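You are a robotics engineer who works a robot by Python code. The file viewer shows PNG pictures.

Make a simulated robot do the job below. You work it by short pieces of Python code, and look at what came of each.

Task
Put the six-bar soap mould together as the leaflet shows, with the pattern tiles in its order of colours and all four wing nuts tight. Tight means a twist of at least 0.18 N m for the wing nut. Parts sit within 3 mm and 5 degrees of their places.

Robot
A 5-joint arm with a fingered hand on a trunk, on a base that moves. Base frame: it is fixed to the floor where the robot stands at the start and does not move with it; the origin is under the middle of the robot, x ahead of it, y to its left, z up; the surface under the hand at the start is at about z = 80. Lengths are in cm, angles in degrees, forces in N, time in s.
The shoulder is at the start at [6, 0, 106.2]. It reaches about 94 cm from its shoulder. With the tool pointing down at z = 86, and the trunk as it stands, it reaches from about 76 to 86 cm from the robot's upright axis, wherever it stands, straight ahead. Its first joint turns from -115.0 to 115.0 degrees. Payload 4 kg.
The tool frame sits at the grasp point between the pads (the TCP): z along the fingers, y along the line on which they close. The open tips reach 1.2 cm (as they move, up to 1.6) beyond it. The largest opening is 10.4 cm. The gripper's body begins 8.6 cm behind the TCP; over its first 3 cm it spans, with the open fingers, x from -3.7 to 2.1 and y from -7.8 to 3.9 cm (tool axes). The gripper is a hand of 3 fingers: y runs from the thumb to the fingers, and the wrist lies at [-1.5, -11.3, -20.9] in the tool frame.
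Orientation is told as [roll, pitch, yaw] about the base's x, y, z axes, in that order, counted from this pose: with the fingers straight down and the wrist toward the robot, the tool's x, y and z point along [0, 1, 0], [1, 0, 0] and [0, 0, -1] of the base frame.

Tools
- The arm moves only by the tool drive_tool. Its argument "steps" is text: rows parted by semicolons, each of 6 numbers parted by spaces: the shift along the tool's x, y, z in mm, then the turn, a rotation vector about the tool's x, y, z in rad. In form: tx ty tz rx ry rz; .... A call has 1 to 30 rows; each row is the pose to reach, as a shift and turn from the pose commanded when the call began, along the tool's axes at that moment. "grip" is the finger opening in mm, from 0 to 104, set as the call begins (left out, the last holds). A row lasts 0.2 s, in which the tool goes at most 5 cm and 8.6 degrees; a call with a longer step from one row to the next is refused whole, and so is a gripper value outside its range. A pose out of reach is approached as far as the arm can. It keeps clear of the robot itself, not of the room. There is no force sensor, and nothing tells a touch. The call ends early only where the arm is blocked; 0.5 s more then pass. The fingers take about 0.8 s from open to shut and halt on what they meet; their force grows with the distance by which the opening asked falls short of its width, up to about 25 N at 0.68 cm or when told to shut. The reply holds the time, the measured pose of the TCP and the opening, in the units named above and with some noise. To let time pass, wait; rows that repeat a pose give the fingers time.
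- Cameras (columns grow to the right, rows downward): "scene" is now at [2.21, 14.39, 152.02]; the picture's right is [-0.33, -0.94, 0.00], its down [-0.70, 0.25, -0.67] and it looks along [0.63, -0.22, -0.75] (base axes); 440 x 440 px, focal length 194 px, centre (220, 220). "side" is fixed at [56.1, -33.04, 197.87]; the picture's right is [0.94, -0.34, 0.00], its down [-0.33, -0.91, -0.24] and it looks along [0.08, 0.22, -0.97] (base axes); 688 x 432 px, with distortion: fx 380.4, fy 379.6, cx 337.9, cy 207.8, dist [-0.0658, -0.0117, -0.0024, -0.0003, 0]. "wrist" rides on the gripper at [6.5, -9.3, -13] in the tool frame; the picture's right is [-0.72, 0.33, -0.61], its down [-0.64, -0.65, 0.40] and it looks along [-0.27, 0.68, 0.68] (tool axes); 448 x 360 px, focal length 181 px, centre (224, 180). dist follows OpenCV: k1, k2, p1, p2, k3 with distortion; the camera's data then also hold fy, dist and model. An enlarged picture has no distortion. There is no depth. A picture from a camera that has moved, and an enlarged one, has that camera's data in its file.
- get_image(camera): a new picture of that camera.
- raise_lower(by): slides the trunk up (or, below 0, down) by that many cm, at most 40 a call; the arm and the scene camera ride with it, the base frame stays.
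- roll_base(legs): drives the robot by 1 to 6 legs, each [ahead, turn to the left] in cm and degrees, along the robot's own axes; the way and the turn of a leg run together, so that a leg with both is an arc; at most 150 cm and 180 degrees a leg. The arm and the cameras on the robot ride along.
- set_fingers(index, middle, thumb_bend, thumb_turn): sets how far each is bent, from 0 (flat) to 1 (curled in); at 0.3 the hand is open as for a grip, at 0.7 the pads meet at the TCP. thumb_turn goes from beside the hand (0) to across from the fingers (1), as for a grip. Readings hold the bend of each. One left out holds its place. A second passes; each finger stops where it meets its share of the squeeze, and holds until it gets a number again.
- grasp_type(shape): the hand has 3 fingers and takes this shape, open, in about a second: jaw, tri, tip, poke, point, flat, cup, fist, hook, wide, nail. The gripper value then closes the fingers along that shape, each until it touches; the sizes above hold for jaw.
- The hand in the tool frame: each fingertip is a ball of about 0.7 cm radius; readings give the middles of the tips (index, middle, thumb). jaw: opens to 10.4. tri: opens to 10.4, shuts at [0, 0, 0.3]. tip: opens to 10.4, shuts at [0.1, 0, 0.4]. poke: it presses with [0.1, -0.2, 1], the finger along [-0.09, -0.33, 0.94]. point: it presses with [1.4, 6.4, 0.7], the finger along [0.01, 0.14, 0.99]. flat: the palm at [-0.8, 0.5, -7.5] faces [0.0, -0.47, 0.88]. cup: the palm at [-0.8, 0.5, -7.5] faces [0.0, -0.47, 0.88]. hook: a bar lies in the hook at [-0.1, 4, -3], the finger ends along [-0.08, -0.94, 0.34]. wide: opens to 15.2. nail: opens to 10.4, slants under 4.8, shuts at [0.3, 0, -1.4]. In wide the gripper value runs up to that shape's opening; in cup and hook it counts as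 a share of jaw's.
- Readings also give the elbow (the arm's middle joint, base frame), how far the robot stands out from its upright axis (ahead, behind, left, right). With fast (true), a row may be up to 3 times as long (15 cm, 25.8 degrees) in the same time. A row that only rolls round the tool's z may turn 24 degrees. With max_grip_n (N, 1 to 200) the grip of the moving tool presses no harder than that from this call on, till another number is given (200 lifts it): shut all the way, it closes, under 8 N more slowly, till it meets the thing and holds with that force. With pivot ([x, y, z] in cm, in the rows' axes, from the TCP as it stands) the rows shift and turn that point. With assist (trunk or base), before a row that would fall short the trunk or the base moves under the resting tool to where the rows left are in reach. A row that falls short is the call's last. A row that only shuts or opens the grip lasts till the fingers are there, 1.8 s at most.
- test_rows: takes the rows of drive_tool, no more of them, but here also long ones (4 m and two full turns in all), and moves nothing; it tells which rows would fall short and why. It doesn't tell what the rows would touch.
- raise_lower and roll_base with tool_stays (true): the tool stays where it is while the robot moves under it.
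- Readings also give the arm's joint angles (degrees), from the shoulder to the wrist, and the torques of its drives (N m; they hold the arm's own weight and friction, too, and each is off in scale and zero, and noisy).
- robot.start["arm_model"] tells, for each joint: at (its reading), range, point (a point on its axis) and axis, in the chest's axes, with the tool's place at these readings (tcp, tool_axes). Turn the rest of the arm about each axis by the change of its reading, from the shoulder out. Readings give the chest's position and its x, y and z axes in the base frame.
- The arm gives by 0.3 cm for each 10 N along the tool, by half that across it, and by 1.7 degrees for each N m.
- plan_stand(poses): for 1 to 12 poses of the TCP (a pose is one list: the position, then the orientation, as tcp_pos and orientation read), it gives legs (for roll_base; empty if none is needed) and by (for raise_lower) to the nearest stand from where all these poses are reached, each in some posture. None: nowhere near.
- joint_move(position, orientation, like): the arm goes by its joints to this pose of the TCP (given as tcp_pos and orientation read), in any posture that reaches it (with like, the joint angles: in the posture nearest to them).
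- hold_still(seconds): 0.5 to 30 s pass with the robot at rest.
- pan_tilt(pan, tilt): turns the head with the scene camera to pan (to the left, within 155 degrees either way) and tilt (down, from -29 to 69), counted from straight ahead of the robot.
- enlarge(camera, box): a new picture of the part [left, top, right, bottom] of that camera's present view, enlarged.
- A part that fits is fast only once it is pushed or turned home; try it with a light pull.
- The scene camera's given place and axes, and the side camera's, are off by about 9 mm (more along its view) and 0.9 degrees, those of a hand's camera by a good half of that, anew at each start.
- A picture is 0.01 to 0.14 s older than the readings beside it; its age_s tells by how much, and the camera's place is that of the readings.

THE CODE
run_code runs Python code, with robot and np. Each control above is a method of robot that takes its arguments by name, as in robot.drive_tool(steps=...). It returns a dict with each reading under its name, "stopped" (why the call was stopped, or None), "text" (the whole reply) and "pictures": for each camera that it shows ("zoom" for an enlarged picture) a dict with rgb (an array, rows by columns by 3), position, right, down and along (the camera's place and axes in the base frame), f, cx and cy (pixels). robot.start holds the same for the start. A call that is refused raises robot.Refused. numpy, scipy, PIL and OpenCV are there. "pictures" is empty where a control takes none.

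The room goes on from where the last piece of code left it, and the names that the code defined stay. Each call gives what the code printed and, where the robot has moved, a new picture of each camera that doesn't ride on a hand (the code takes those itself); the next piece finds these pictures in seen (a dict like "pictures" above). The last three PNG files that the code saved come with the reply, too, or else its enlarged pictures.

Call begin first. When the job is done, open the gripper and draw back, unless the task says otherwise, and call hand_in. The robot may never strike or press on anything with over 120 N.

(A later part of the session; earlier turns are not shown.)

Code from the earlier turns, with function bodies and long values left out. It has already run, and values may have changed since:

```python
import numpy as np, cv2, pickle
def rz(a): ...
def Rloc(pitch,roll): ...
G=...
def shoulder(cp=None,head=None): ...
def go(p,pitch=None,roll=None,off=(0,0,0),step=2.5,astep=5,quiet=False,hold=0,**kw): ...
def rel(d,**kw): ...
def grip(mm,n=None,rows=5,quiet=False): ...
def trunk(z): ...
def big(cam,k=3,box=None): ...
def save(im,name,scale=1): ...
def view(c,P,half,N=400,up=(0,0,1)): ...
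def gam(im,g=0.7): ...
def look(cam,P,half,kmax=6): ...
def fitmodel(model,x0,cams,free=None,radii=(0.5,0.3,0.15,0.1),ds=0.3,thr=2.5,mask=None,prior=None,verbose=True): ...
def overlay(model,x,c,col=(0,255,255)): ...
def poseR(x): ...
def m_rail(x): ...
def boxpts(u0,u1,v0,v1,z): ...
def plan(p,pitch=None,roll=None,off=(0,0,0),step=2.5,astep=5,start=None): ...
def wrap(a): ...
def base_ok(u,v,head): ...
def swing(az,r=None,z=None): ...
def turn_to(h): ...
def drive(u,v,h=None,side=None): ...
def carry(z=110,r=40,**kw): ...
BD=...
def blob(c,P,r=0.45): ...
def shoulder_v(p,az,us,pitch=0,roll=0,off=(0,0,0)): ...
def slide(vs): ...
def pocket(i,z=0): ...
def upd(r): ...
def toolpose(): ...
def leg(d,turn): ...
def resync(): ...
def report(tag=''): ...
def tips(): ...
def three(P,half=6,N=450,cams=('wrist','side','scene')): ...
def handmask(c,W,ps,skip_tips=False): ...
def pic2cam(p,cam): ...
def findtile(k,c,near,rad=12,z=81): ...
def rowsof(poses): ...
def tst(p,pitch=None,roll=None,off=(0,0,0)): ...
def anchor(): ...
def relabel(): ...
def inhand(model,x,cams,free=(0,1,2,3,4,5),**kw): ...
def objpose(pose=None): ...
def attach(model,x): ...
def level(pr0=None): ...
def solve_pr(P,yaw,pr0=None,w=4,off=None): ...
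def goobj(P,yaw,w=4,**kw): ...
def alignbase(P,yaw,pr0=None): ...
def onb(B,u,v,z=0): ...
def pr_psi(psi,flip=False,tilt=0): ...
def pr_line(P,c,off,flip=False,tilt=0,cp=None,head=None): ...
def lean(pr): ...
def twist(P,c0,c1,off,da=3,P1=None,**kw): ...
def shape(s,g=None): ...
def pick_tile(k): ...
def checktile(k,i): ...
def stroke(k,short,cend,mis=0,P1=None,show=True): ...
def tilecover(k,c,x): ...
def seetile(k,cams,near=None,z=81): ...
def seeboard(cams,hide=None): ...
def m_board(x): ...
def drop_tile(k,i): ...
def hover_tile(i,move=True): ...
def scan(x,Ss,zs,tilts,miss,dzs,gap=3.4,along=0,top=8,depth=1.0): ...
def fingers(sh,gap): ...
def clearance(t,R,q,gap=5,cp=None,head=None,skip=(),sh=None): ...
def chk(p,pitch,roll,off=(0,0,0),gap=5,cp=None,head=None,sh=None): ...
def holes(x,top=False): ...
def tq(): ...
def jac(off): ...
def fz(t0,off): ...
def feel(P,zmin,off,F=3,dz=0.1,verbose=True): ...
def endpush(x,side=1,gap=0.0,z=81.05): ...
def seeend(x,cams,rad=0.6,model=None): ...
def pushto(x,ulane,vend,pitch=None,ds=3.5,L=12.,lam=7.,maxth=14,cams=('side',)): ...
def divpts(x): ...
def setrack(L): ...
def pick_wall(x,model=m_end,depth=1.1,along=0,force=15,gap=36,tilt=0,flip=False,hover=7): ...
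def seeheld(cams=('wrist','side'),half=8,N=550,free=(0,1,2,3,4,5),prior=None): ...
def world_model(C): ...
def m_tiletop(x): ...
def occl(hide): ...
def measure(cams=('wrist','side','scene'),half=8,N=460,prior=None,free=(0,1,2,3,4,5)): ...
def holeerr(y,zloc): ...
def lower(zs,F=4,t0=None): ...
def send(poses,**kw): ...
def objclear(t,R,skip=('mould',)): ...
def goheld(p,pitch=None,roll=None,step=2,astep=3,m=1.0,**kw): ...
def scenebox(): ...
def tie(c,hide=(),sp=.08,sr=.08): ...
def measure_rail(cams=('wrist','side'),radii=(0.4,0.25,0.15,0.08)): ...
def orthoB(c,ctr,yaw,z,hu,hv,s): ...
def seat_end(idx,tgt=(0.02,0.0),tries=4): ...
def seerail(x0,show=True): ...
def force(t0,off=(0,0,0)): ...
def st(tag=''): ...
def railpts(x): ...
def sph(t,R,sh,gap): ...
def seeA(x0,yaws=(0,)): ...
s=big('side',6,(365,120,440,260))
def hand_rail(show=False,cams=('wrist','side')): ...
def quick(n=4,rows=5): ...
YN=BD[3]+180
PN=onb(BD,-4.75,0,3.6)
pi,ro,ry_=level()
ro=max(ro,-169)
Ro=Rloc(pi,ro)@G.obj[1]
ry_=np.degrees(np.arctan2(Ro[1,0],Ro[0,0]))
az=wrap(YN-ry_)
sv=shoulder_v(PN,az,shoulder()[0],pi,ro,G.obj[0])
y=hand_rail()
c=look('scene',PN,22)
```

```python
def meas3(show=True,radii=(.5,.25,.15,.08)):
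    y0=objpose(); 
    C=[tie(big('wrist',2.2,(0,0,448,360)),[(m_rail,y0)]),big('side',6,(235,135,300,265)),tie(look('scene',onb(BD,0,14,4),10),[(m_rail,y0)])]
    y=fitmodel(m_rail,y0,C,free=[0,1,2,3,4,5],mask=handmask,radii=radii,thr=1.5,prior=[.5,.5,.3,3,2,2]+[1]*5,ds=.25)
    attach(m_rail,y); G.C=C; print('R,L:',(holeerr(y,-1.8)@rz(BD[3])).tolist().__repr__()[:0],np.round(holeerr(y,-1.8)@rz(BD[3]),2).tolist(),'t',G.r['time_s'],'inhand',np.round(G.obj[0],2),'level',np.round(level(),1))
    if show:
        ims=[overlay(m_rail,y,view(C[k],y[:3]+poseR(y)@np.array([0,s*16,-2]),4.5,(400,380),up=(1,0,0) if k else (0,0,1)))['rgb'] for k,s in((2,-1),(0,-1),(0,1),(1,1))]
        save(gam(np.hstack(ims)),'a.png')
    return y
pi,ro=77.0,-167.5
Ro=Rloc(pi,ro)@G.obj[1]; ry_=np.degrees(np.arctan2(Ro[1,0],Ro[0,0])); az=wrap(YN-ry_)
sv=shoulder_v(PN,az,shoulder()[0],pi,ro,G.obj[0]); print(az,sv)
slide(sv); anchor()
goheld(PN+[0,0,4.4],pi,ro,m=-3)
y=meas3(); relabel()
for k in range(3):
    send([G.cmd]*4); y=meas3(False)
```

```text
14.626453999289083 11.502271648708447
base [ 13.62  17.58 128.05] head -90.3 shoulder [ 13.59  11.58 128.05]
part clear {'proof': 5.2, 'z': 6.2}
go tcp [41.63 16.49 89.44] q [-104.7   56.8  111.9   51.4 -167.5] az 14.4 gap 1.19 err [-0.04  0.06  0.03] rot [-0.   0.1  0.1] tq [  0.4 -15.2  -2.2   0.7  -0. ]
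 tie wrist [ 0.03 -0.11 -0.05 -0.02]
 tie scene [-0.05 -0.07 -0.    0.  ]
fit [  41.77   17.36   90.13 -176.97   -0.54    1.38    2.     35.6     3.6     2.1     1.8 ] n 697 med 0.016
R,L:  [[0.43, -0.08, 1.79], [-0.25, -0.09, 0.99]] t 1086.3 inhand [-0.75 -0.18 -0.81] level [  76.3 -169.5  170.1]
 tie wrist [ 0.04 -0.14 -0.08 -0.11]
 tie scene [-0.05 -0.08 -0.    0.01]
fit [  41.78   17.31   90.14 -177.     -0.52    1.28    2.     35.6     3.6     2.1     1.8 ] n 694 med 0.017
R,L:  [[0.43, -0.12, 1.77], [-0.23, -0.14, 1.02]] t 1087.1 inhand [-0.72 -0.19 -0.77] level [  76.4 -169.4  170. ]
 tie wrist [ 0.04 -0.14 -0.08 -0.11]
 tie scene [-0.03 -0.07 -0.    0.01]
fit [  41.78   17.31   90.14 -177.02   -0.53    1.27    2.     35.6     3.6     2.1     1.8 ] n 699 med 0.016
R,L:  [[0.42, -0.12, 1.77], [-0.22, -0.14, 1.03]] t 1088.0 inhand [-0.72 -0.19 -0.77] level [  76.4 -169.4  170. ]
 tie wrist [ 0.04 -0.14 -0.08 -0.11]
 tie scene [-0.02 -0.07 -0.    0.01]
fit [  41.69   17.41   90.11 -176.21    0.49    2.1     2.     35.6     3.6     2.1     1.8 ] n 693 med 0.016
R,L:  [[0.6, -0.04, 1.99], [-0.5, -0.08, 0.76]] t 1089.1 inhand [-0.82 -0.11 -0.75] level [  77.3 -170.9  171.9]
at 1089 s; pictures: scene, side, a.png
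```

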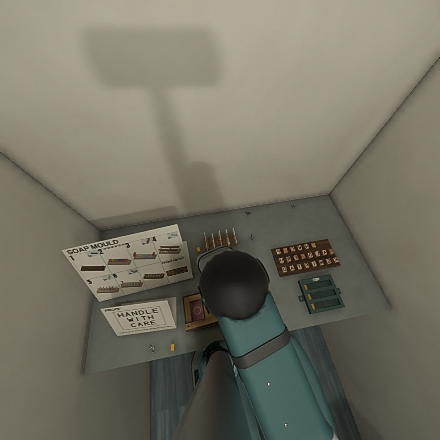

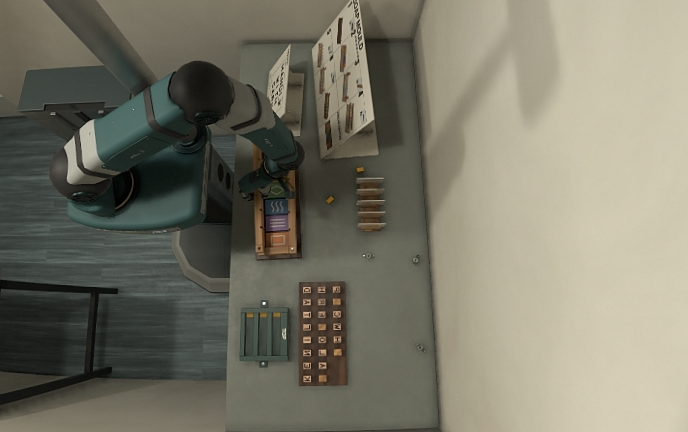

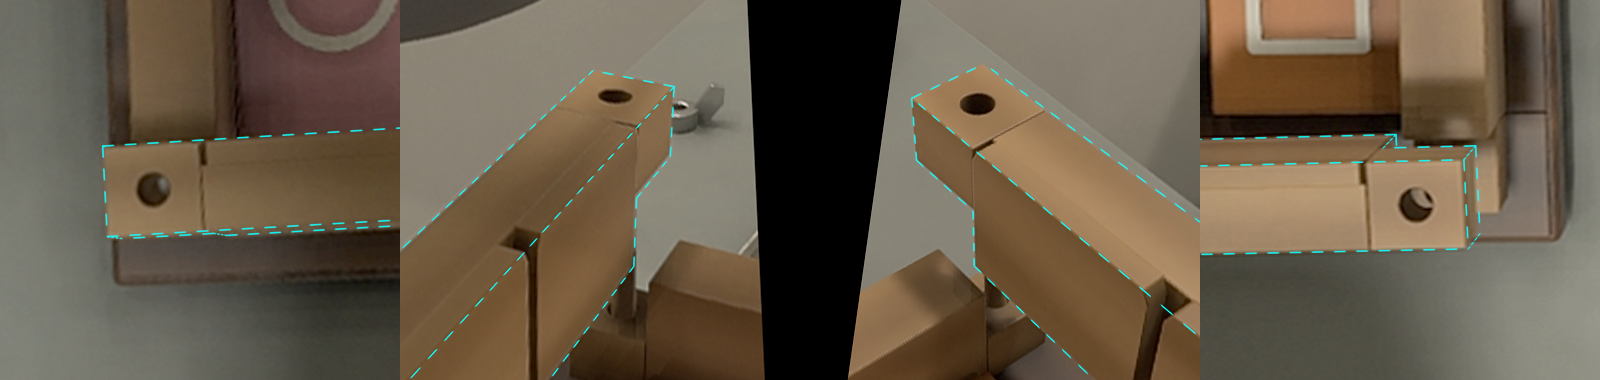

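```python
def herr(): return holeerr(objpose(),-1.8)
def thread(idx,tries=6,tol=.07,hz=.22,down=.65):
    for k in range(tries):
        e=herr()[idx]
        if np.hypot(*e[:2])<tol and e[2]<hz+.2:
            rel([-e[0]*.5,-e[1]*.5,-down],step=.4,quiet=True); meas3(); return True
        rel([-e[0],-e[1],np.clip(hz-e[2],-1,1)],step=1,quiet=True); meas3(k==tries-1)
    return False
relabel(); print(thread(1)); report('t')
```

```text
tie wrist [-0.   -0.16 -0.07 -0.15]
 tie scene [-0.01 -0.07 -0.    0.01]
fit [  42.23   17.58   89.53 -175.83    0.43    2.27    2.     35.6     3.6     2.1     1.8 ] n 694 med 0.019
R,L:  [[1.24, 0.12, 1.45], [-0.08, 0.06, 0.13]] t 1089.8 inhand [-0.87 -0.08 -0.79] level [  77.2 -171.2  172.5]
 tie wrist [ 0.03 -0.11 -0.04 -0.1 ]
 tie scene [-0.1  -0.08  0.    0.01]
fit [  42.23   17.49   89.58 -175.93    0.45    2.22    2.     35.6     3.6     2.1     1.8 ] n 688 med 0.017
R,L:  [[1.23, 0.03, 1.49], [-0.04, -0.02, 0.19]] t 1090.4 inhand [-0.88 -0.09 -0.79] level [  77.2 -171.2  172.5]
 tie wrist [ 0.03 -0.09 -0.06 -0.11]
 tie scene [-0.1  -0.08  0.    0.01]
fit [  42.3    17.53   88.97 -175.91    0.38    2.25    2.     35.6     3.6     2.1     1.8 ] n 700 med 0.017
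R,L:  [[1.29, 0.06, 0.9], [0.02, 0.01, -0.42]] t 1091.1 inhand [-0.92 -0.1  -0.77] level [  77.2 -171.3  172.6]
True
t tcp [42.25 16.51 88.34] q [-104.5   58.9  109.7   51.6 -167.7] az 14.2 gap 1.19 err [ 0.02 -0.02 -0.05] rot [0.1 0.2 0.1] tq [ -0.  -15.2  -2.7   0.8  -0. ]
at 1091 s; pictures: scene, side, a.png
```

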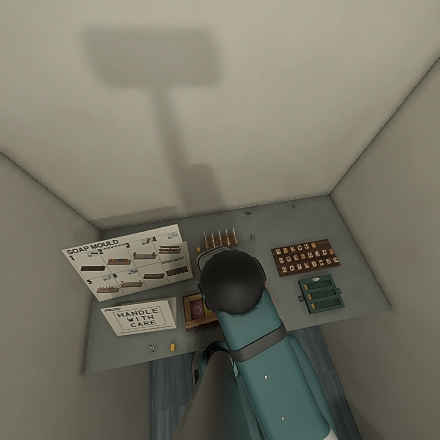

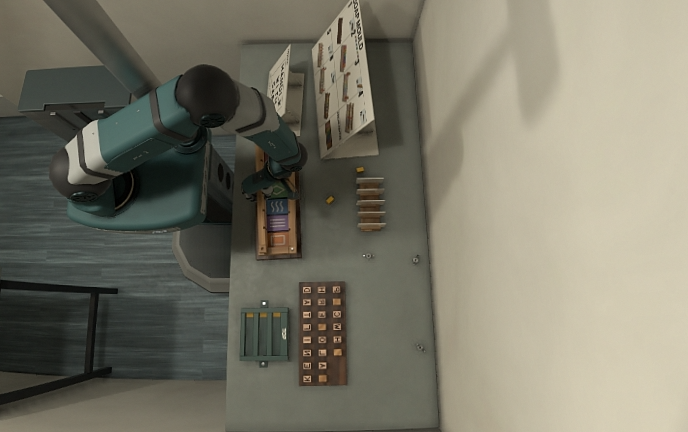

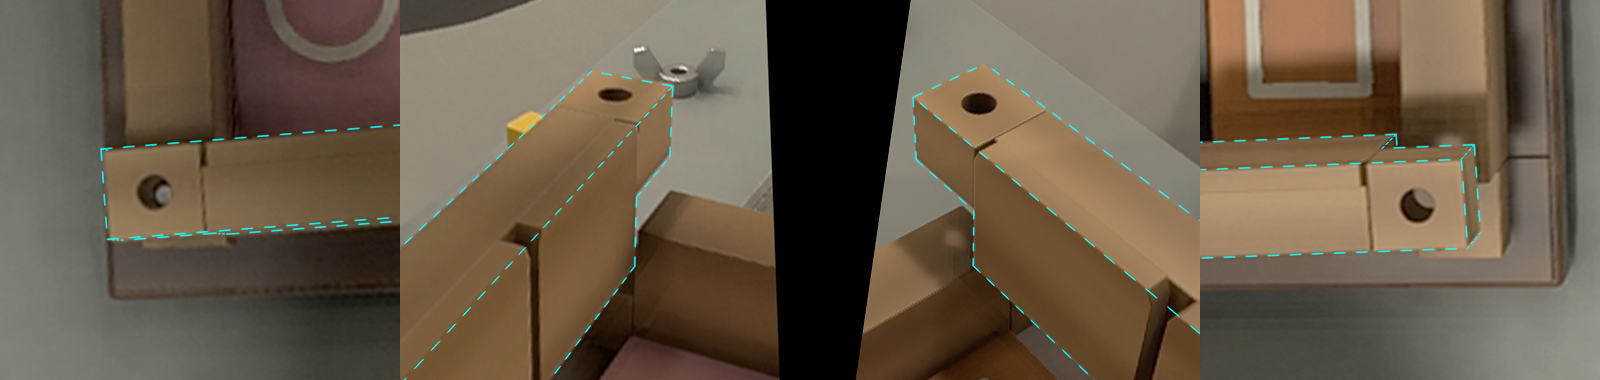

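```python
rel([-0.3,-0.02,-0.2],step=.4,quiet=True); meas3(False)
for k in range(4):
    e=herr()[0]
    if abs(e[0])<.06: break
    rel([-e[0]*.48,-e[1]*.3,np.clip(.3-e[2],-.2,.2) if abs(e[0])<.3 else 0],step=.5,quiet=True); meas3()
report('t')
```

```text
tie wrist [-0.04 -0.09 -0.06 -0.06]
 tie scene [-0.01 -0.08 -0.    0.01]
fit [  41.97   17.48   88.78 -176.65    0.55    1.91    2.     35.6     3.6     2.1     1.8 ] n 701 med 0.020
R,L:  [[0.75, 0.02, 0.6], [-0.09, -0.01, -0.52]] t 1091.7 inhand [-0.9  -0.05 -0.79] level [  77.2 -170.7  171.4]
 tie wrist [-0.01 -0.08 -0.02 -0.05]
 tie scene [-0.05 -0.07  0.    0.01]
fit [  41.64   17.43   88.83 -177.76    0.97    2.      2.     35.6     3.6     2.1     1.8 ] n 710 med 0.016
R,L:  [[0.1, -0.02, 0.68], [-0.09, -0.05, -0.5]] t 1092.4 inhand [-0.85 -0.08 -0.81] level [  77.6 -170.7  170.3]
 tie wrist [ 0.04 -0.07 -0.06 -0.07]
 tie scene [-0.08 -0.08  0.    0.01]
fit [  41.61   17.42   88.62 -177.77    0.8     1.53    2.     35.6     3.6     2.1     1.8 ] n 715 med 0.017
R,L:  [[0.07, -0.03, 0.33], [-0.12, -0.04, -0.57]] t 1092.8 inhand [-0.91 -0.13 -0.78] level [  77.6 -170.1  169.8]
 tie wrist [ 0.01 -0.06 -0.04 -0.01]
 tie scene [-0.03 -0.07  0.    0.01]
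fit [  41.56   17.4    88.57 -178.05    0.76    1.27    2.     35.6     3.6     2.1     1.8 ] n 708 med 0.018
R,L:  [[-0.06, -0.04, 0.2], [-0.09, -0.04, -0.54]] t 1093.2 inhand [-0.89 -0.11 -0.81] level [  77.6 -169.9  169.1]
 tie wrist [-0.04 -0.05 -0.07  0.01]
 tie scene [-0.03 -0.08  0.    0.01]
fit [  41.62   17.49   88.63 -177.82    0.83    1.59    2.     35.6     3.6     2.1     1.8 ] n 706 med 0.018
R,L:  [[0.07, 0.05, 0.35], [-0.09, 0.03, -0.58]] t 1093.9 inhand [-0.91 -0.07 -0.79] level [  77.5 -170.3  169.7]
t tcp [41.61 16.48 87.98] q [-104.8   59.1  110.7   50.2 -167.6] az 14.5 gap 1.19 err [ 0.1  -0.05 -0.08] rot [0.1 0.  0. ] tq [  0.3 -15.   -2.3   1.   -0.1]
at 1094 s; pictures: scene, side, a.png
```

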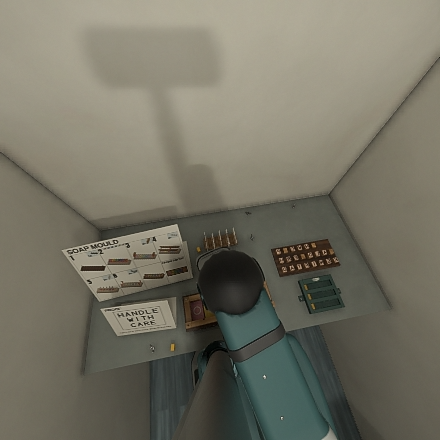

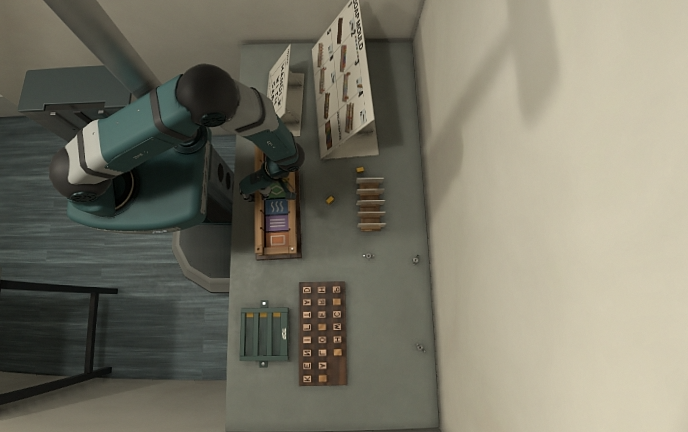

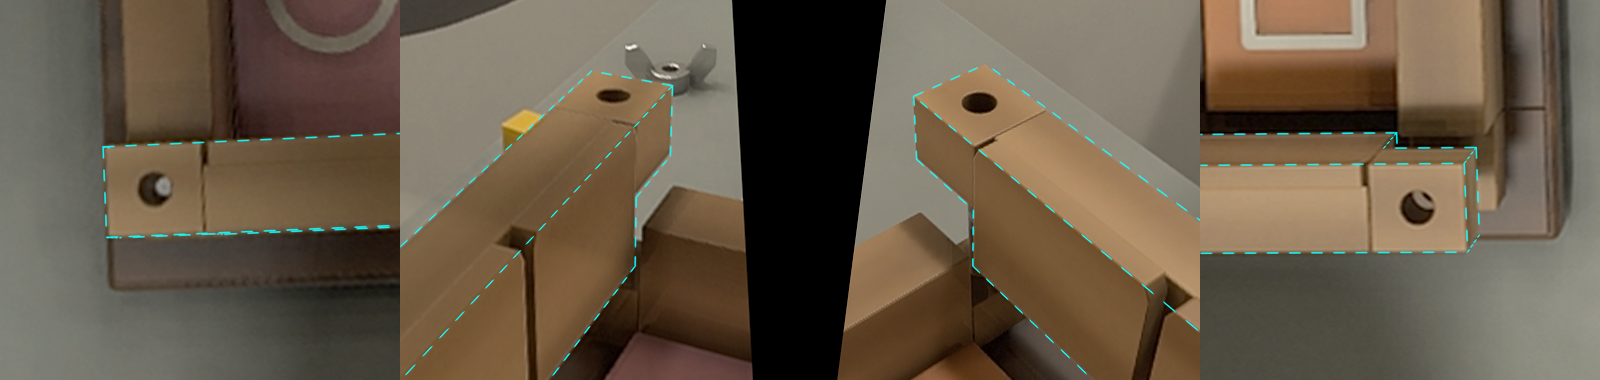

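```python
t0=tq()
rel([-0.02,-0.02,-0.8],step=.3,quiet=True); meas3(); report('t'); print(np.round(force(t0,G.obj[0]),1))
```

```text
tie wrist [ 0.04 -0.1  -0.02 -0.15]
 tie scene [ 0.04 -0.07  0.    0.  ]
fit [  41.64   17.45   87.85 -177.84    0.91    0.87    2.     35.6     3.6     2.1     1.8 ] n 714 med 0.016
R,L:  [[0.09, 0.02, -0.63], [-0.06, 0.01, -1.14]] t 1094.9 inhand [-0.86 -0.14 -0.85] level [  77.8 -169.3  168.8]
t tcp [41.56 16.47 87.14] q [-104.8   60.5  109.9   49.7 -167.7] az 14.5 gap 1.19 err [ 0.06 -0.04 -0.12] rot [0.1 0.1 0.1] tq [  0.2 -14.6  -2.3   1.   -0.1]
[ 0.3 -0.1  0.8]
at 1095 s; pictures: scene, side, a.png
```

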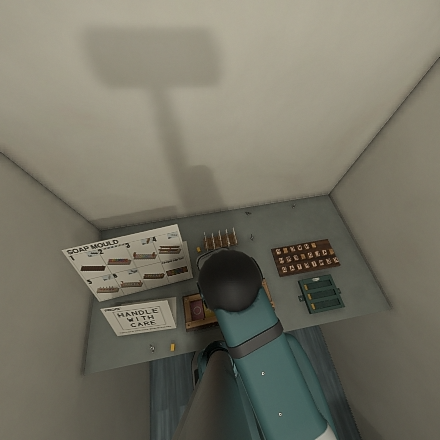

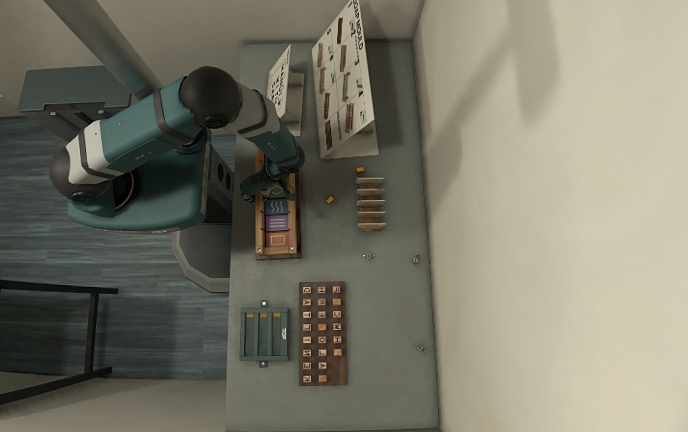

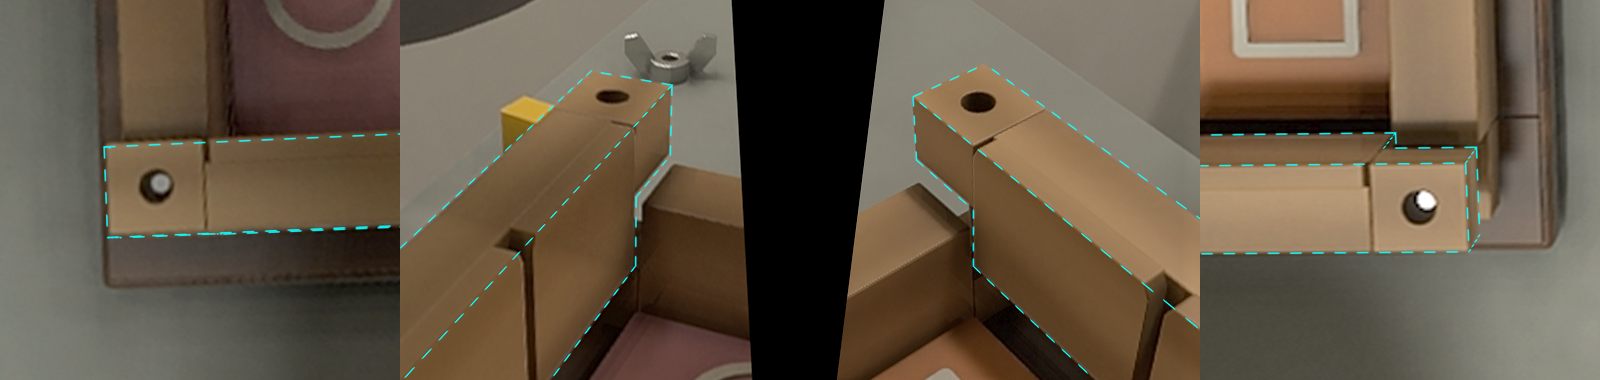

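```python
for k in range(4):
    rel([-0.04 if k==0 else 0,0,-0.4],step=.2,quiet=True); y=meas3(k==3); f=force(t0,G.obj[0]); print(np.round(f,1))
    e=herr()
    if f[2]>5 or abs(y[5])>2: meas3(); break
report('t')
```

```text
tie wrist [ 0.03 -0.06 -0.05 -0.03]
 tie scene [-0.11 -0.08  0.    0.  ]
fit [  41.55   17.42   87.46 -177.94    0.74    0.4     2.     35.6     3.6     2.1     1.8 ] n 727 med 0.013
R,L:  [[-0.04, 0.0, -1.17], [-0.14, 0.0, -1.4]] t 1095.7 inhand [-0.91 -0.14 -0.8 ] level [  77.7 -168.5  168.3]
[2.5 0.  1.7]
 tie wrist [-0.03 -0.08 -0.02 -0.03]
 tie scene [-0.09 -0.08 -0.    0.01]
fit [  41.55   17.4    87.39 -177.94    1.14    0.17    2.     35.6     3.6     2.1     1.8 ] n 721 med 0.012
R,L:  [[-0.03, -0.01, -1.3], [-0.12, -0.01, -1.4]] t 1096.7 inhand [-0.87 -0.05 -0.88] level [  78.2 -168.3  168.1]
[ 0.8 -0.6  7.8]
 tie wrist [-0.03 -0.08 -0.02 -0.04]
 tie scene [-0.1  -0.08  0.    0.  ]
fit [  41.55   17.4    87.38 -177.93    1.16    0.18    2.     35.6     3.6     2.1     1.8 ] n 725 med 0.012
R,L:  [[-0.03, -0.01, -1.3], [-0.13, -0.01, -1.41]] t 1096.7 inhand [-0.87 -0.05 -0.88] level [  78.2 -168.3  168.1]
t tcp [41.54 16.42 86.63] q [-104.7   61.3  109.5   49.3 -167.7] az 14.4 gap 1.14 err [ 0.09 -0.09  0.18] rot [ 0.1  0.1 -0. ] tq [  0.1 -12.7  -2.2   0.1  -0.2]
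at 1097 s; pictures: scene, side, a.png
```

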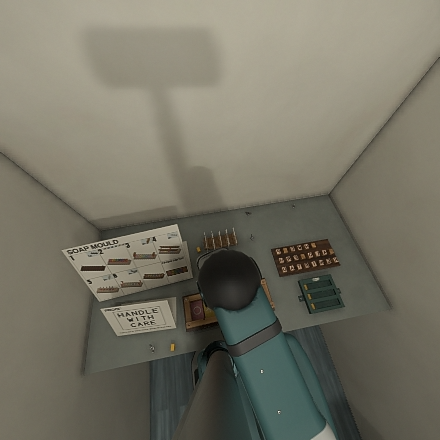

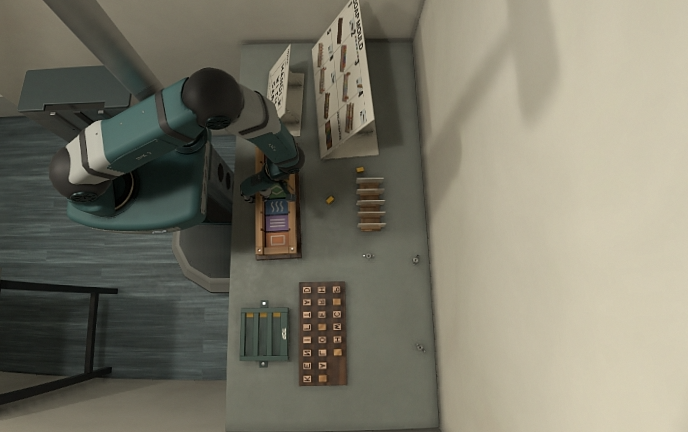

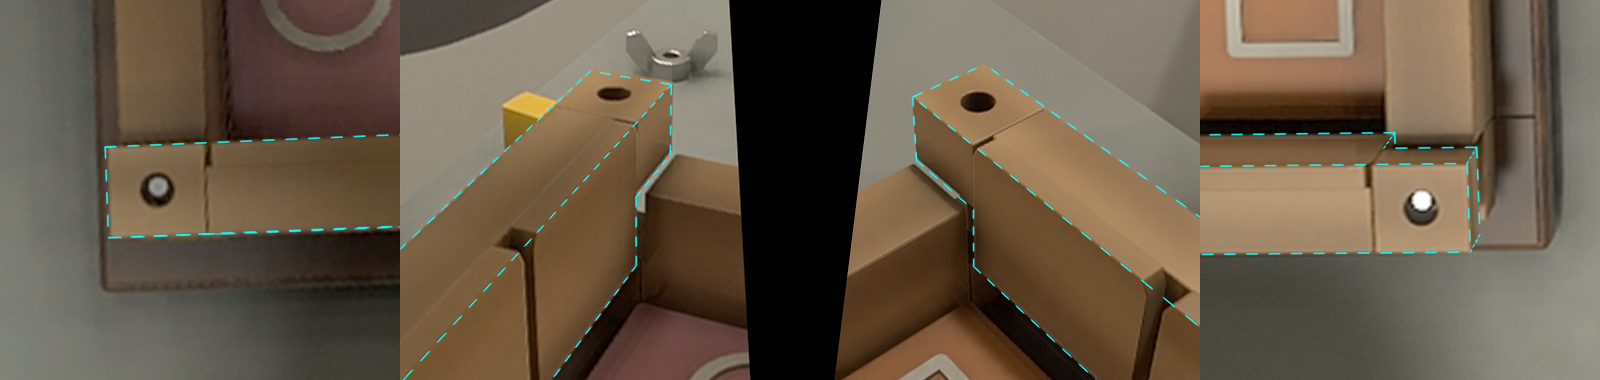

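```python
rel([0.05,0,0.4],step=.2,quiet=True); meas3(False)
for k in range(3):
    e=herr(); d=-(e[0]+e[1])[:2]/2+[0.0,0]
    if abs(d[0])<.03 and abs(d[1])<.04: break
    rel([d[0]*.8,d[1]*.8,0],quiet=True); meas3(False)
for k in range(2):
    rel([0,0,-0.25],step=.15,quiet=True); y=meas3(); f=force(t0,G.obj[0]); print(np.round(f,1))
    if f[2]>4: break
report('t')
```

```text
tie wrist [-0.01 -0.08 -0.06 -0.  ]
 tie scene [-0.1  -0.08 -0.    0.01]
fit [  41.6    17.46   87.43 -177.79    0.79    0.24    2.     35.6     3.6     2.1     1.8 ] n 722 med 0.013
R,L:  [[0.06, 0.05, -1.24], [-0.12, 0.04, -1.39]] t 1097.5 inhand [-0.87 -0.08 -0.8 ] level [  77.8 -168.3  168.2]
 tie wrist [-0.02 -0.07 -0.03 -0.04]
 tie scene [-0.09 -0.07 -0.    0.01]
fit [  41.62   17.38   87.44 -177.75    0.79    0.28    2.     35.6     3.6     2.1     1.8 ] n 729 med 0.013
R,L:  [[0.09, -0.03, -1.21], [-0.12, -0.04, -1.38]] t 1098.0 inhand [-0.89 -0.07 -0.82] level [  77.8 -168.5  168.4]
 tie wrist [-0.04 -0.13 -0.03 -0.1 ]
 tie scene [-0.11 -0.07  0.    0.  ]
fit [  41.6    17.43   87.2  -177.78    0.77   -0.48    2.     35.6     3.6     2.1     1.8 ] n 717 med 0.013
R,L:  [[0.06, 0.05, -1.68], [-0.14, 0.04, -1.4]] t 1098.7 inhand [-0.83 -0.04 -0.82] level [  78.  -167.2  167.4]
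[ 0.5 -0.9  1.5]
 tie wrist [-0.03 -0.1  -0.01 -0.11]
 tie scene [-0.1  -0.08 -0.    0.01]
fit [  41.64   17.38   87.05 -177.72    0.78   -1.03    2.     35.6     3.6     2.1     1.8 ] n 723 med 0.013
R,L:  [[0.13, 0.02, -1.99], [-0.11, 0.01, -1.39]] t 1099.3 inhand [-0.84 -0.06 -0.86] level [  78.1 -166.5  166.9]
[-0.5 -0.1  1.1]
t tcp [41.63 16.43 86.32] q [-104.7   61.8  109.1   49.2 -167.8] az 14.4 gap 1.13 err [ 0.11 -0.04 -0.04] rot [0.2 0.2 0.1] tq [  0.2 -15.   -2.5   0.7  -0. ]
at 1099 s; pictures: scene, side, a.png
```

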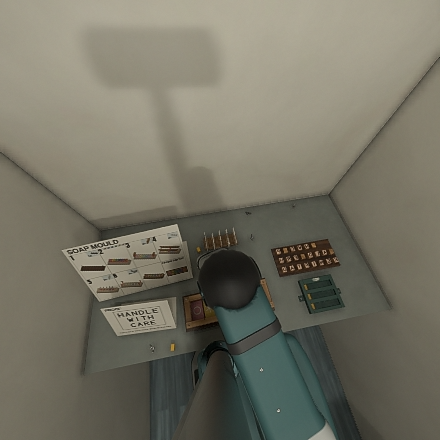

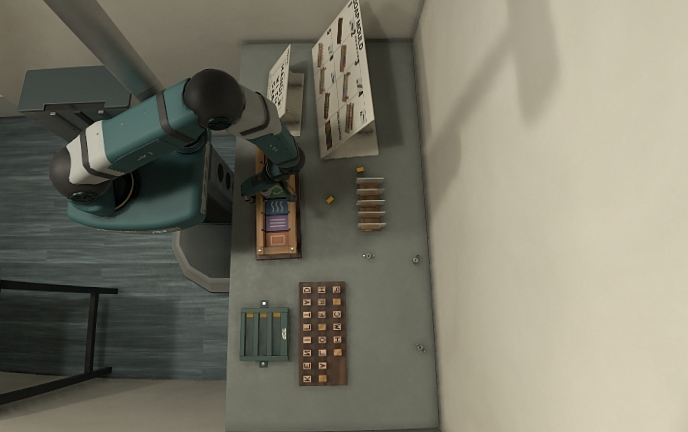

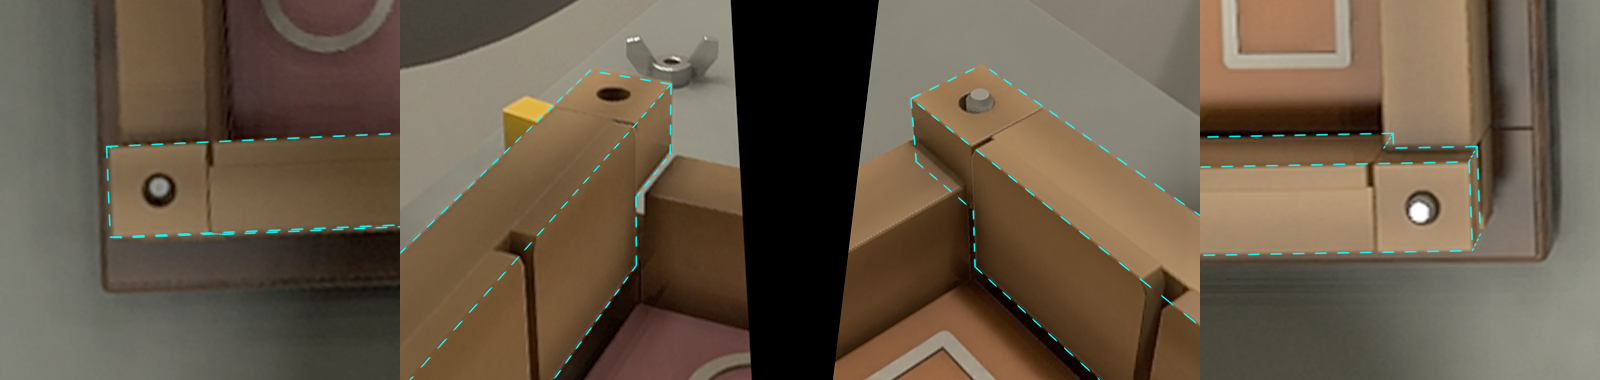

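```python
for k in range(5):
    rel([0.05,-0.01,-0.03],quiet=True); y=meas3(False); e=herr(); print(np.round(force(t0,G.obj[0]),1))
    if e[1][2]<-1.5 or e[1][0]>0.0: break
meas3(); report('t')
```

```text
tie wrist [-0.01 -0.07 -0.03 -0.09]
 tie scene [-0.11 -0.07 -0.    0.01]
fit [  41.67   17.45   86.91 -177.8     0.85    1.64    2.     35.6     3.6     2.1     1.8 ] n 736 med 0.011
R,L:  [[0.12, 0.01, -1.35], [-0.05, -0.01, -2.31]] t 1099.8 inhand [-0.93 -0.07 -0.79] level [  77.6 -170.4  169.9]
[-0.3  0.   0.8]
 tie wrist [-0.01 -0.07 -0.03 -0.07]
 tie scene [-0.11 -0.07 -0.    0.01]
fit [  41.67   17.45   86.92 -177.8     0.84    1.62    2.     35.6     3.6     2.1     1.8 ] n 730 med 0.011
R,L:  [[0.12, -0.0, -1.35], [-0.05, -0.01, -2.29]] t 1099.8 inhand [-0.93 -0.07 -0.8 ] level [  77.6 -170.4  169.8]
t tcp [41.65 16.41 86.26] q [-104.7   61.9  109.    49.2 -167.7] az 14.4 gap 1.13 err [ 0.07 -0.05 -0.07] rot [0.1 0.1 0.1] tq [  0.3 -14.9  -2.6   0.8  -0. ]
at 1100 s; pictures: scene, side, a.png
```

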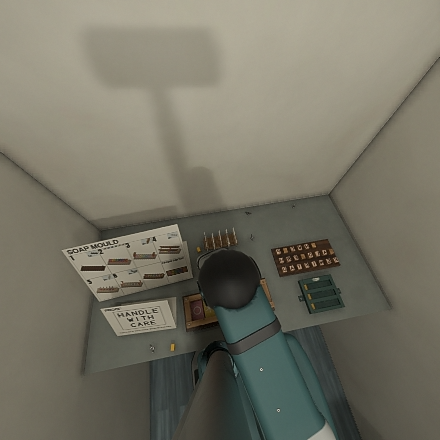

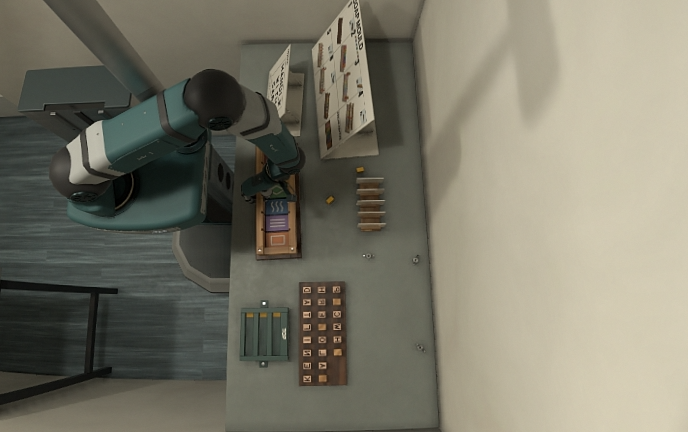

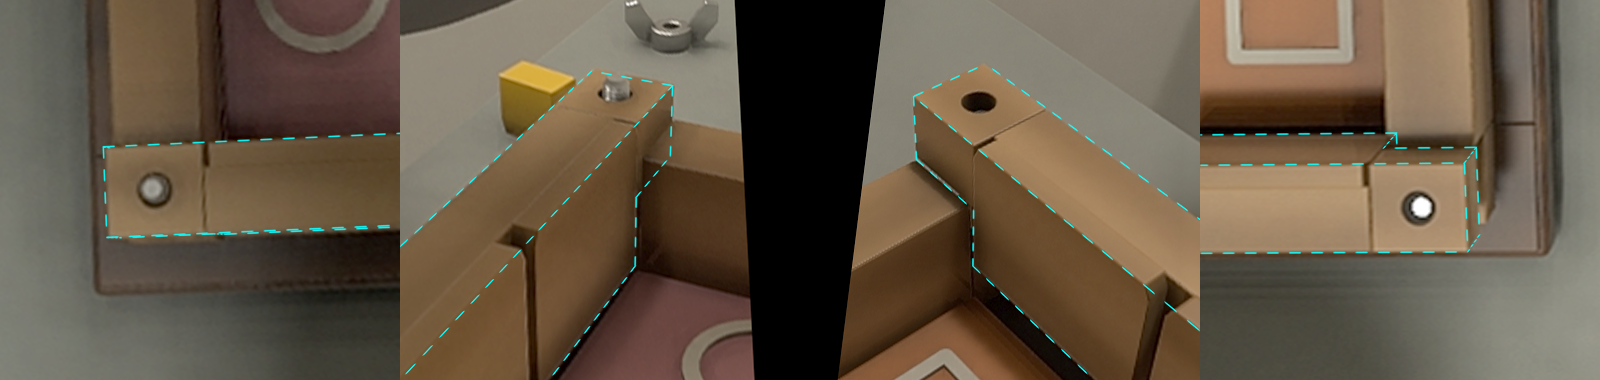

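```python
for k in range(8):
    rel([-0.02 if k<2 else 0,0,-0.2],quiet=True,step=.1); y=meas3(False); e=herr(); f=force(t0,G.obj[0]); print(np.round(f,1))
    if f[2]>5 or abs(y[5])>2.1: break
meas3(); report('t')
```

```text
tie wrist [-0.   -0.04  0.    0.01]
 tie scene [-0.1  -0.07 -0.    0.01]
fit [  41.64   17.43   86.64 -177.7     0.68    2.1     2.     35.6     3.6     2.1     1.8 ] n 725 med 0.012
R,L:  [[0.12, -0.02, -1.49], [-0.11, -0.05, -2.72]] t 1100.7 inhand [-0.96 -0.08 -0.81] level [  77.5 -171.1  170.6]
[-0.3 -1.   0.8]
 tie wrist [-0.   -0.04  0.    0.01]
 tie scene [-0.09 -0.07 -0.01  0.01]
fit [  41.65   17.43   86.64 -177.72    0.67    2.08    2.     35.6     3.6     2.1     1.8 ] n 728 med 0.012
R,L:  [[0.12, -0.02, -1.49], [-0.1, -0.05, -2.71]] t 1100.7 inhand [-0.95 -0.08 -0.82] level [  77.5 -171.1  170.5]
t tcp [41.62 16.37 85.97] q [-104.6   62.4  108.7   49.1 -167.7] az 14.3 gap 1.13 err [ 0.06 -0.09 -0.16] rot [ 0.1  0.2 -0. ] tq [ -0.  -15.1  -2.6   0.7  -0. ]
at 1101 s; pictures: scene, side, a.png
```

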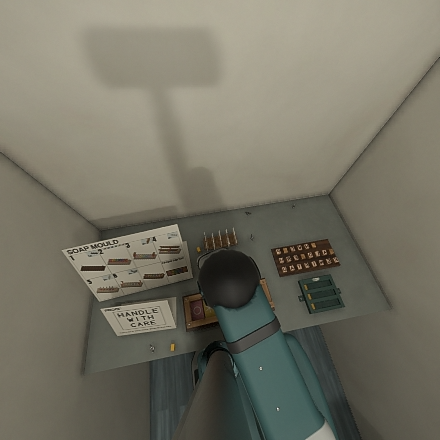

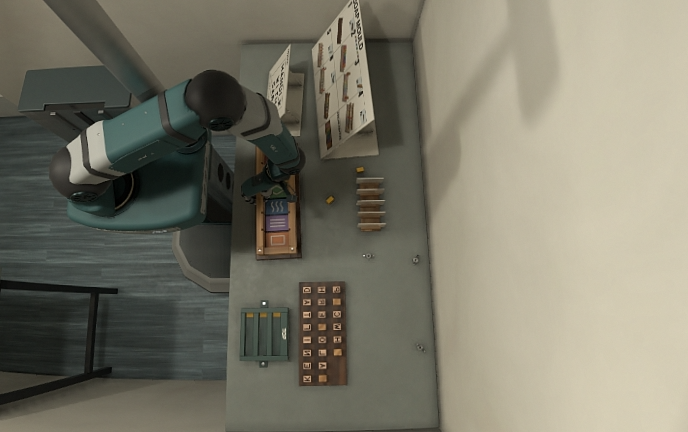

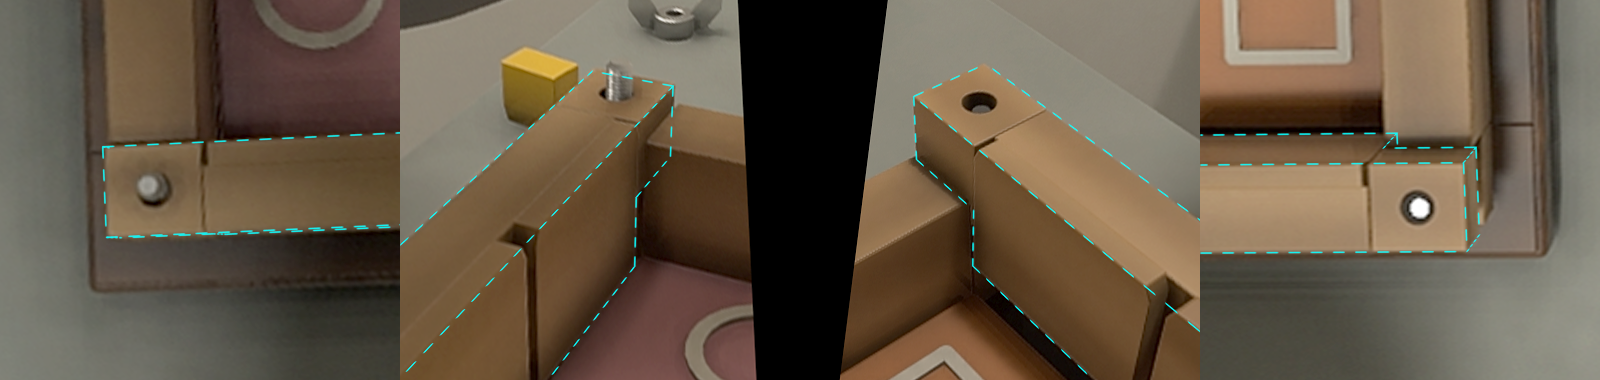

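```python
for k in range(7):
    rel([0,0,-0.22],quiet=True,step=.11); y=meas3(False); e=herr(); f=force(t0,G.obj[0]); print(np.round(f,1))
    if f[2]>6: break
meas3(); report('t')
```

```text
tie wrist [-0.01 -0.09 -0.04 -0.05]
 tie scene [-0.09 -0.07 -0.    0.01]
fit [  41.62   17.43   86.47 -177.77    0.72    1.51    2.     35.6     3.6     2.1     1.8 ] n 725 med 0.014
R,L:  [[0.08, -0.01, -1.82], [-0.11, -0.03, -2.71]] t 1101.5 inhand [-0.91 -0.08 -0.78] level [  77.5 -170.2  169.7]
[0.4 0.5 0.7]
 tie wrist [ 0.07 -0.09 -0.   -0.06]
 tie scene [ 0.15  0.25 -1.91 -0.  ]
fit [  41.64   17.33   86.34 -178.26    0.6     0.66    2.     35.6     3.6     2.1     1.8 ] n 727 med 0.017
R,L:  [[-0.04, -0.09, -2.2], [0.05, -0.09, -2.59]] t 1102.0 inhand [-0.8  -0.2  -0.89] level [  77.6 -168.9  168.3]
[ 0.9 -1.4  0.8]
 tie wrist [-0.06 -0.1  -0.04 -0.05]
 tie scene [-0.1  -0.07 -0.    0.  ]
fit [  41.59   17.36   86.04 -177.88    0.48    0.51    2.     35.6     3.6     2.1     1.8 ] n 724 med 0.018
R,L:  [[0.01, -0.05, -2.55], [-0.12, -0.06, -2.85]] t 1102.8 inhand [-0.88 -0.03 -0.8 ] level [  77.4 -168.7  168.5]
[ 1.2 -0.6  1.2]
 tie wrist [-0.   -0.1  -0.03 -0.12]
 tie scene [-0.    0.05 -0.71 -0.  ]
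fit [  41.62   17.42   85.83 -178.01    0.47    0.46    2.     35.6     3.6     2.1     1.8 ] n 700 med 0.017
R,L:  [[0.0, 0.01, -2.78], [-0.05, 0.0, -3.05]] t 1103.6 inhand [-0.87 -0.1  -0.81] level [  77.5 -168.5  168.2]
[0.9 0.  1.1]
 tie wrist [ 0.03 -0.12  0.01 -0.09]
 tie scene [-0.09 -0.07  0.    0.  ]
fit [  41.63   17.37   85.61 -177.73    0.69    0.25    2.     35.6     3.6     2.1     1.8 ] n 718 med 0.017
R,L:  [[0.11, -0.03, -3.06], [-0.12, -0.04, -3.21]] t 1104.2 inhand [-0.85 -0.11 -0.83] level [  77.8 -168.4  168.4]
[ 0.4 -0.2  0.8]
 tie wrist [ 0.1  -0.05  0.03 -0.01]
 tie scene [ 0.04  0.09 -1.   -0.  ]
fit [  41.67   17.36   85.63 -177.84    0.79    0.05    2.     35.6     3.6     2.1     1.8 ] n 727 med 0.015
R,L:  [[0.11, -0.04, -3.09], [-0.05, -0.04, -3.12]] t 1104.8 inhand [-0.89 -0.21 -0.92] level [  78.  -168.1  168.2]
[0.3 0.8 5.4]
 tie wrist [ 0.03 -0.09  0.02 -0.02]
 tie scene [-0.08 -0.09 -0.    0.  ]
fit [  41.65   17.36   85.61 -177.73    0.62    0.17    2.     35.6     3.6     2.1     1.8 ] n 725 med 0.019
R,L:  [[0.12, -0.04, -3.08], [-0.11, -0.05, -3.18]] t 1105.4 inhand [-0.87 -0.11 -0.94] level [  77.8 -168.3  168.4]
[ 0.5  0.6 10.5]
 tie wrist [ 0.03 -0.09  0.02 -0.01]
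 tie scene [-0.07 -0.09 -0.    0.  ]
fit [  41.65   17.36   85.61 -177.75    0.71    0.14    2.     35.6     3.6     2.1     1.8 ] n 729 med 0.018
R,L:  [[0.12, -0.04, -3.09], [-0.09, -0.05, -3.17]] t 1105.4 inhand [-0.87 -0.11 -0.94] level [  77.9 -168.2  168.4]
t tcp [41.58 16.36 84.8 ] q [-104.5   64.3  107.4   48.5 -167.8] az 14.2 gap 1.16 err [ 0.02 -0.1   0.22] rot [ 0.1  0.3 -0. ] tq [  0.4 -12.6  -1.7  -0.5  -0.2]
at 1105 s; pictures: scene, side, a.png
```

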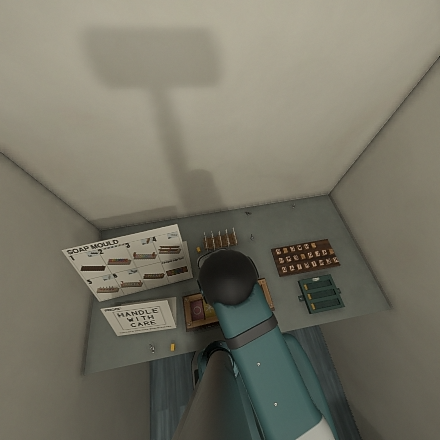

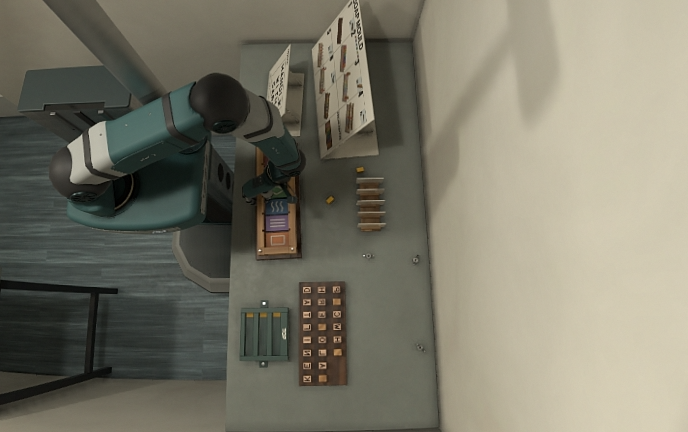

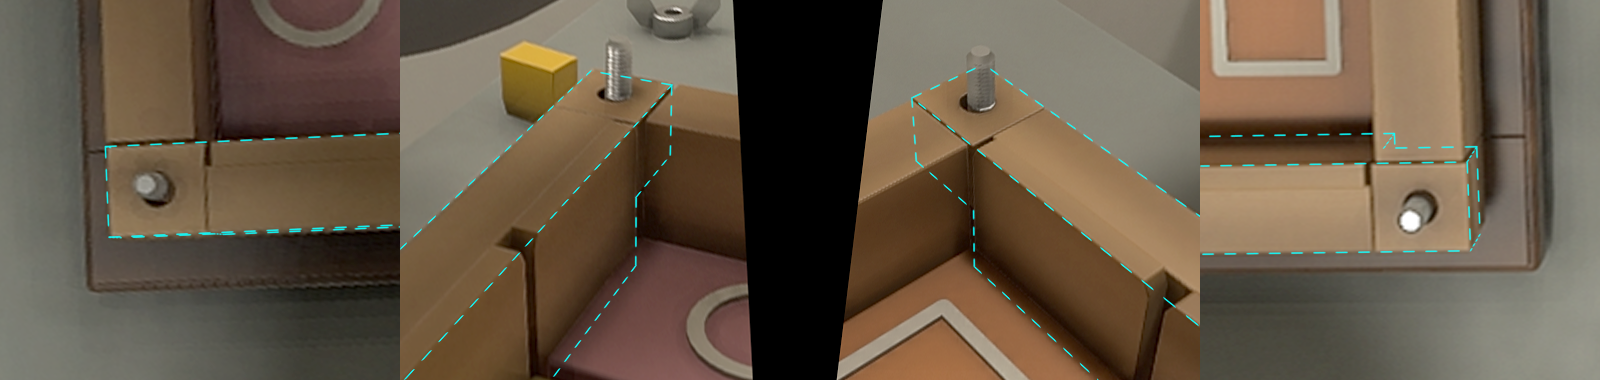

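```python
RN=objpose().copy()
rel([0,0,0.28],quiet=True)
grip(30,20); grip(40); print((tips()-RN[:3])@rz(BD[3]))
rel([0,0,1.0],step=.4,quiet=True)
w=look('wrist',RN[:3],6); save(gam(view(w,RN[:3],5,500)['rgb']),'b.png')
y=fitmodel(m_rail,RN,[big('wrist',2.2,(0,0,448,360))],free=[0,1,2,3],mask=handmask,radii=(.5,.25,.1),thr=1.5,ds=.25)
assert abs(y[2]-RN[2])<.3
rel([0,0,9],step=1.5); relabel()
go([55,-2,100],75,-166,quiet=True)
go([58,-8,102],37,-166,quiet=True); go([58,-8,102],37,0,astep=12,quiet=True); go([60,-14,102],0,0)
s=big('side',6,(235,135,310,265)); c=look('scene',BD[:3],24)
save(gam(np.vstack([view(k,onb(BD,0,0,3),21,(1400,600),up=(1,0,0))['rgb'] for k in(s,c)])),'a.png')
```

```text
grip 3.1 [0.58, 0.58, 0.58, 1.0] [[0.63, 2.25, 0.44], [-1.1, 2.22, 0.39], [-0.04, -2.34, 0.36]]
grip 3.9 [0.55, 0.54, 0.55, 1.0] [[0.66, 2.62, 0.39], [-1.11, 2.6, 0.4], [0.0, -2.78, 0.3]]
[[-2.69 -1.73 -1.08]
 [-2.77  0.02 -1.33]
 [ 2.66 -0.81 -1.31]]
fit [  41.68   17.51   85.66 -177.64    0.71    0.14    2.     35.6     3.6     2.1     1.8 ] n 362 med 0.014
go tcp [41.55 16.38 94.81] q [-104.6   48.   116.3   55.8 -167.8] az 14.3 gap 3.89 err [-0.01 -0.08 -0.05] rot [0.2 0.1 0.1] tq [ -0.1 -13.1  -3.5   0.7   0. ]
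Traceback (most recent call last):
  File "code150", line 10, in <module>
    go([58,-8,102],37,-166,quiet=True); go([58,-8,102],37,0,astep=12,quiet=True); go([60,-14,102],0,0)
                                        ~~^^^^^^^^^^^^^^^^^^^^^^^^^^^^^^^^^^^^^^
Refused: row 1 steps farther than a row can; nothing moved
at 1116 s; pictures: scene, side, b.png
```

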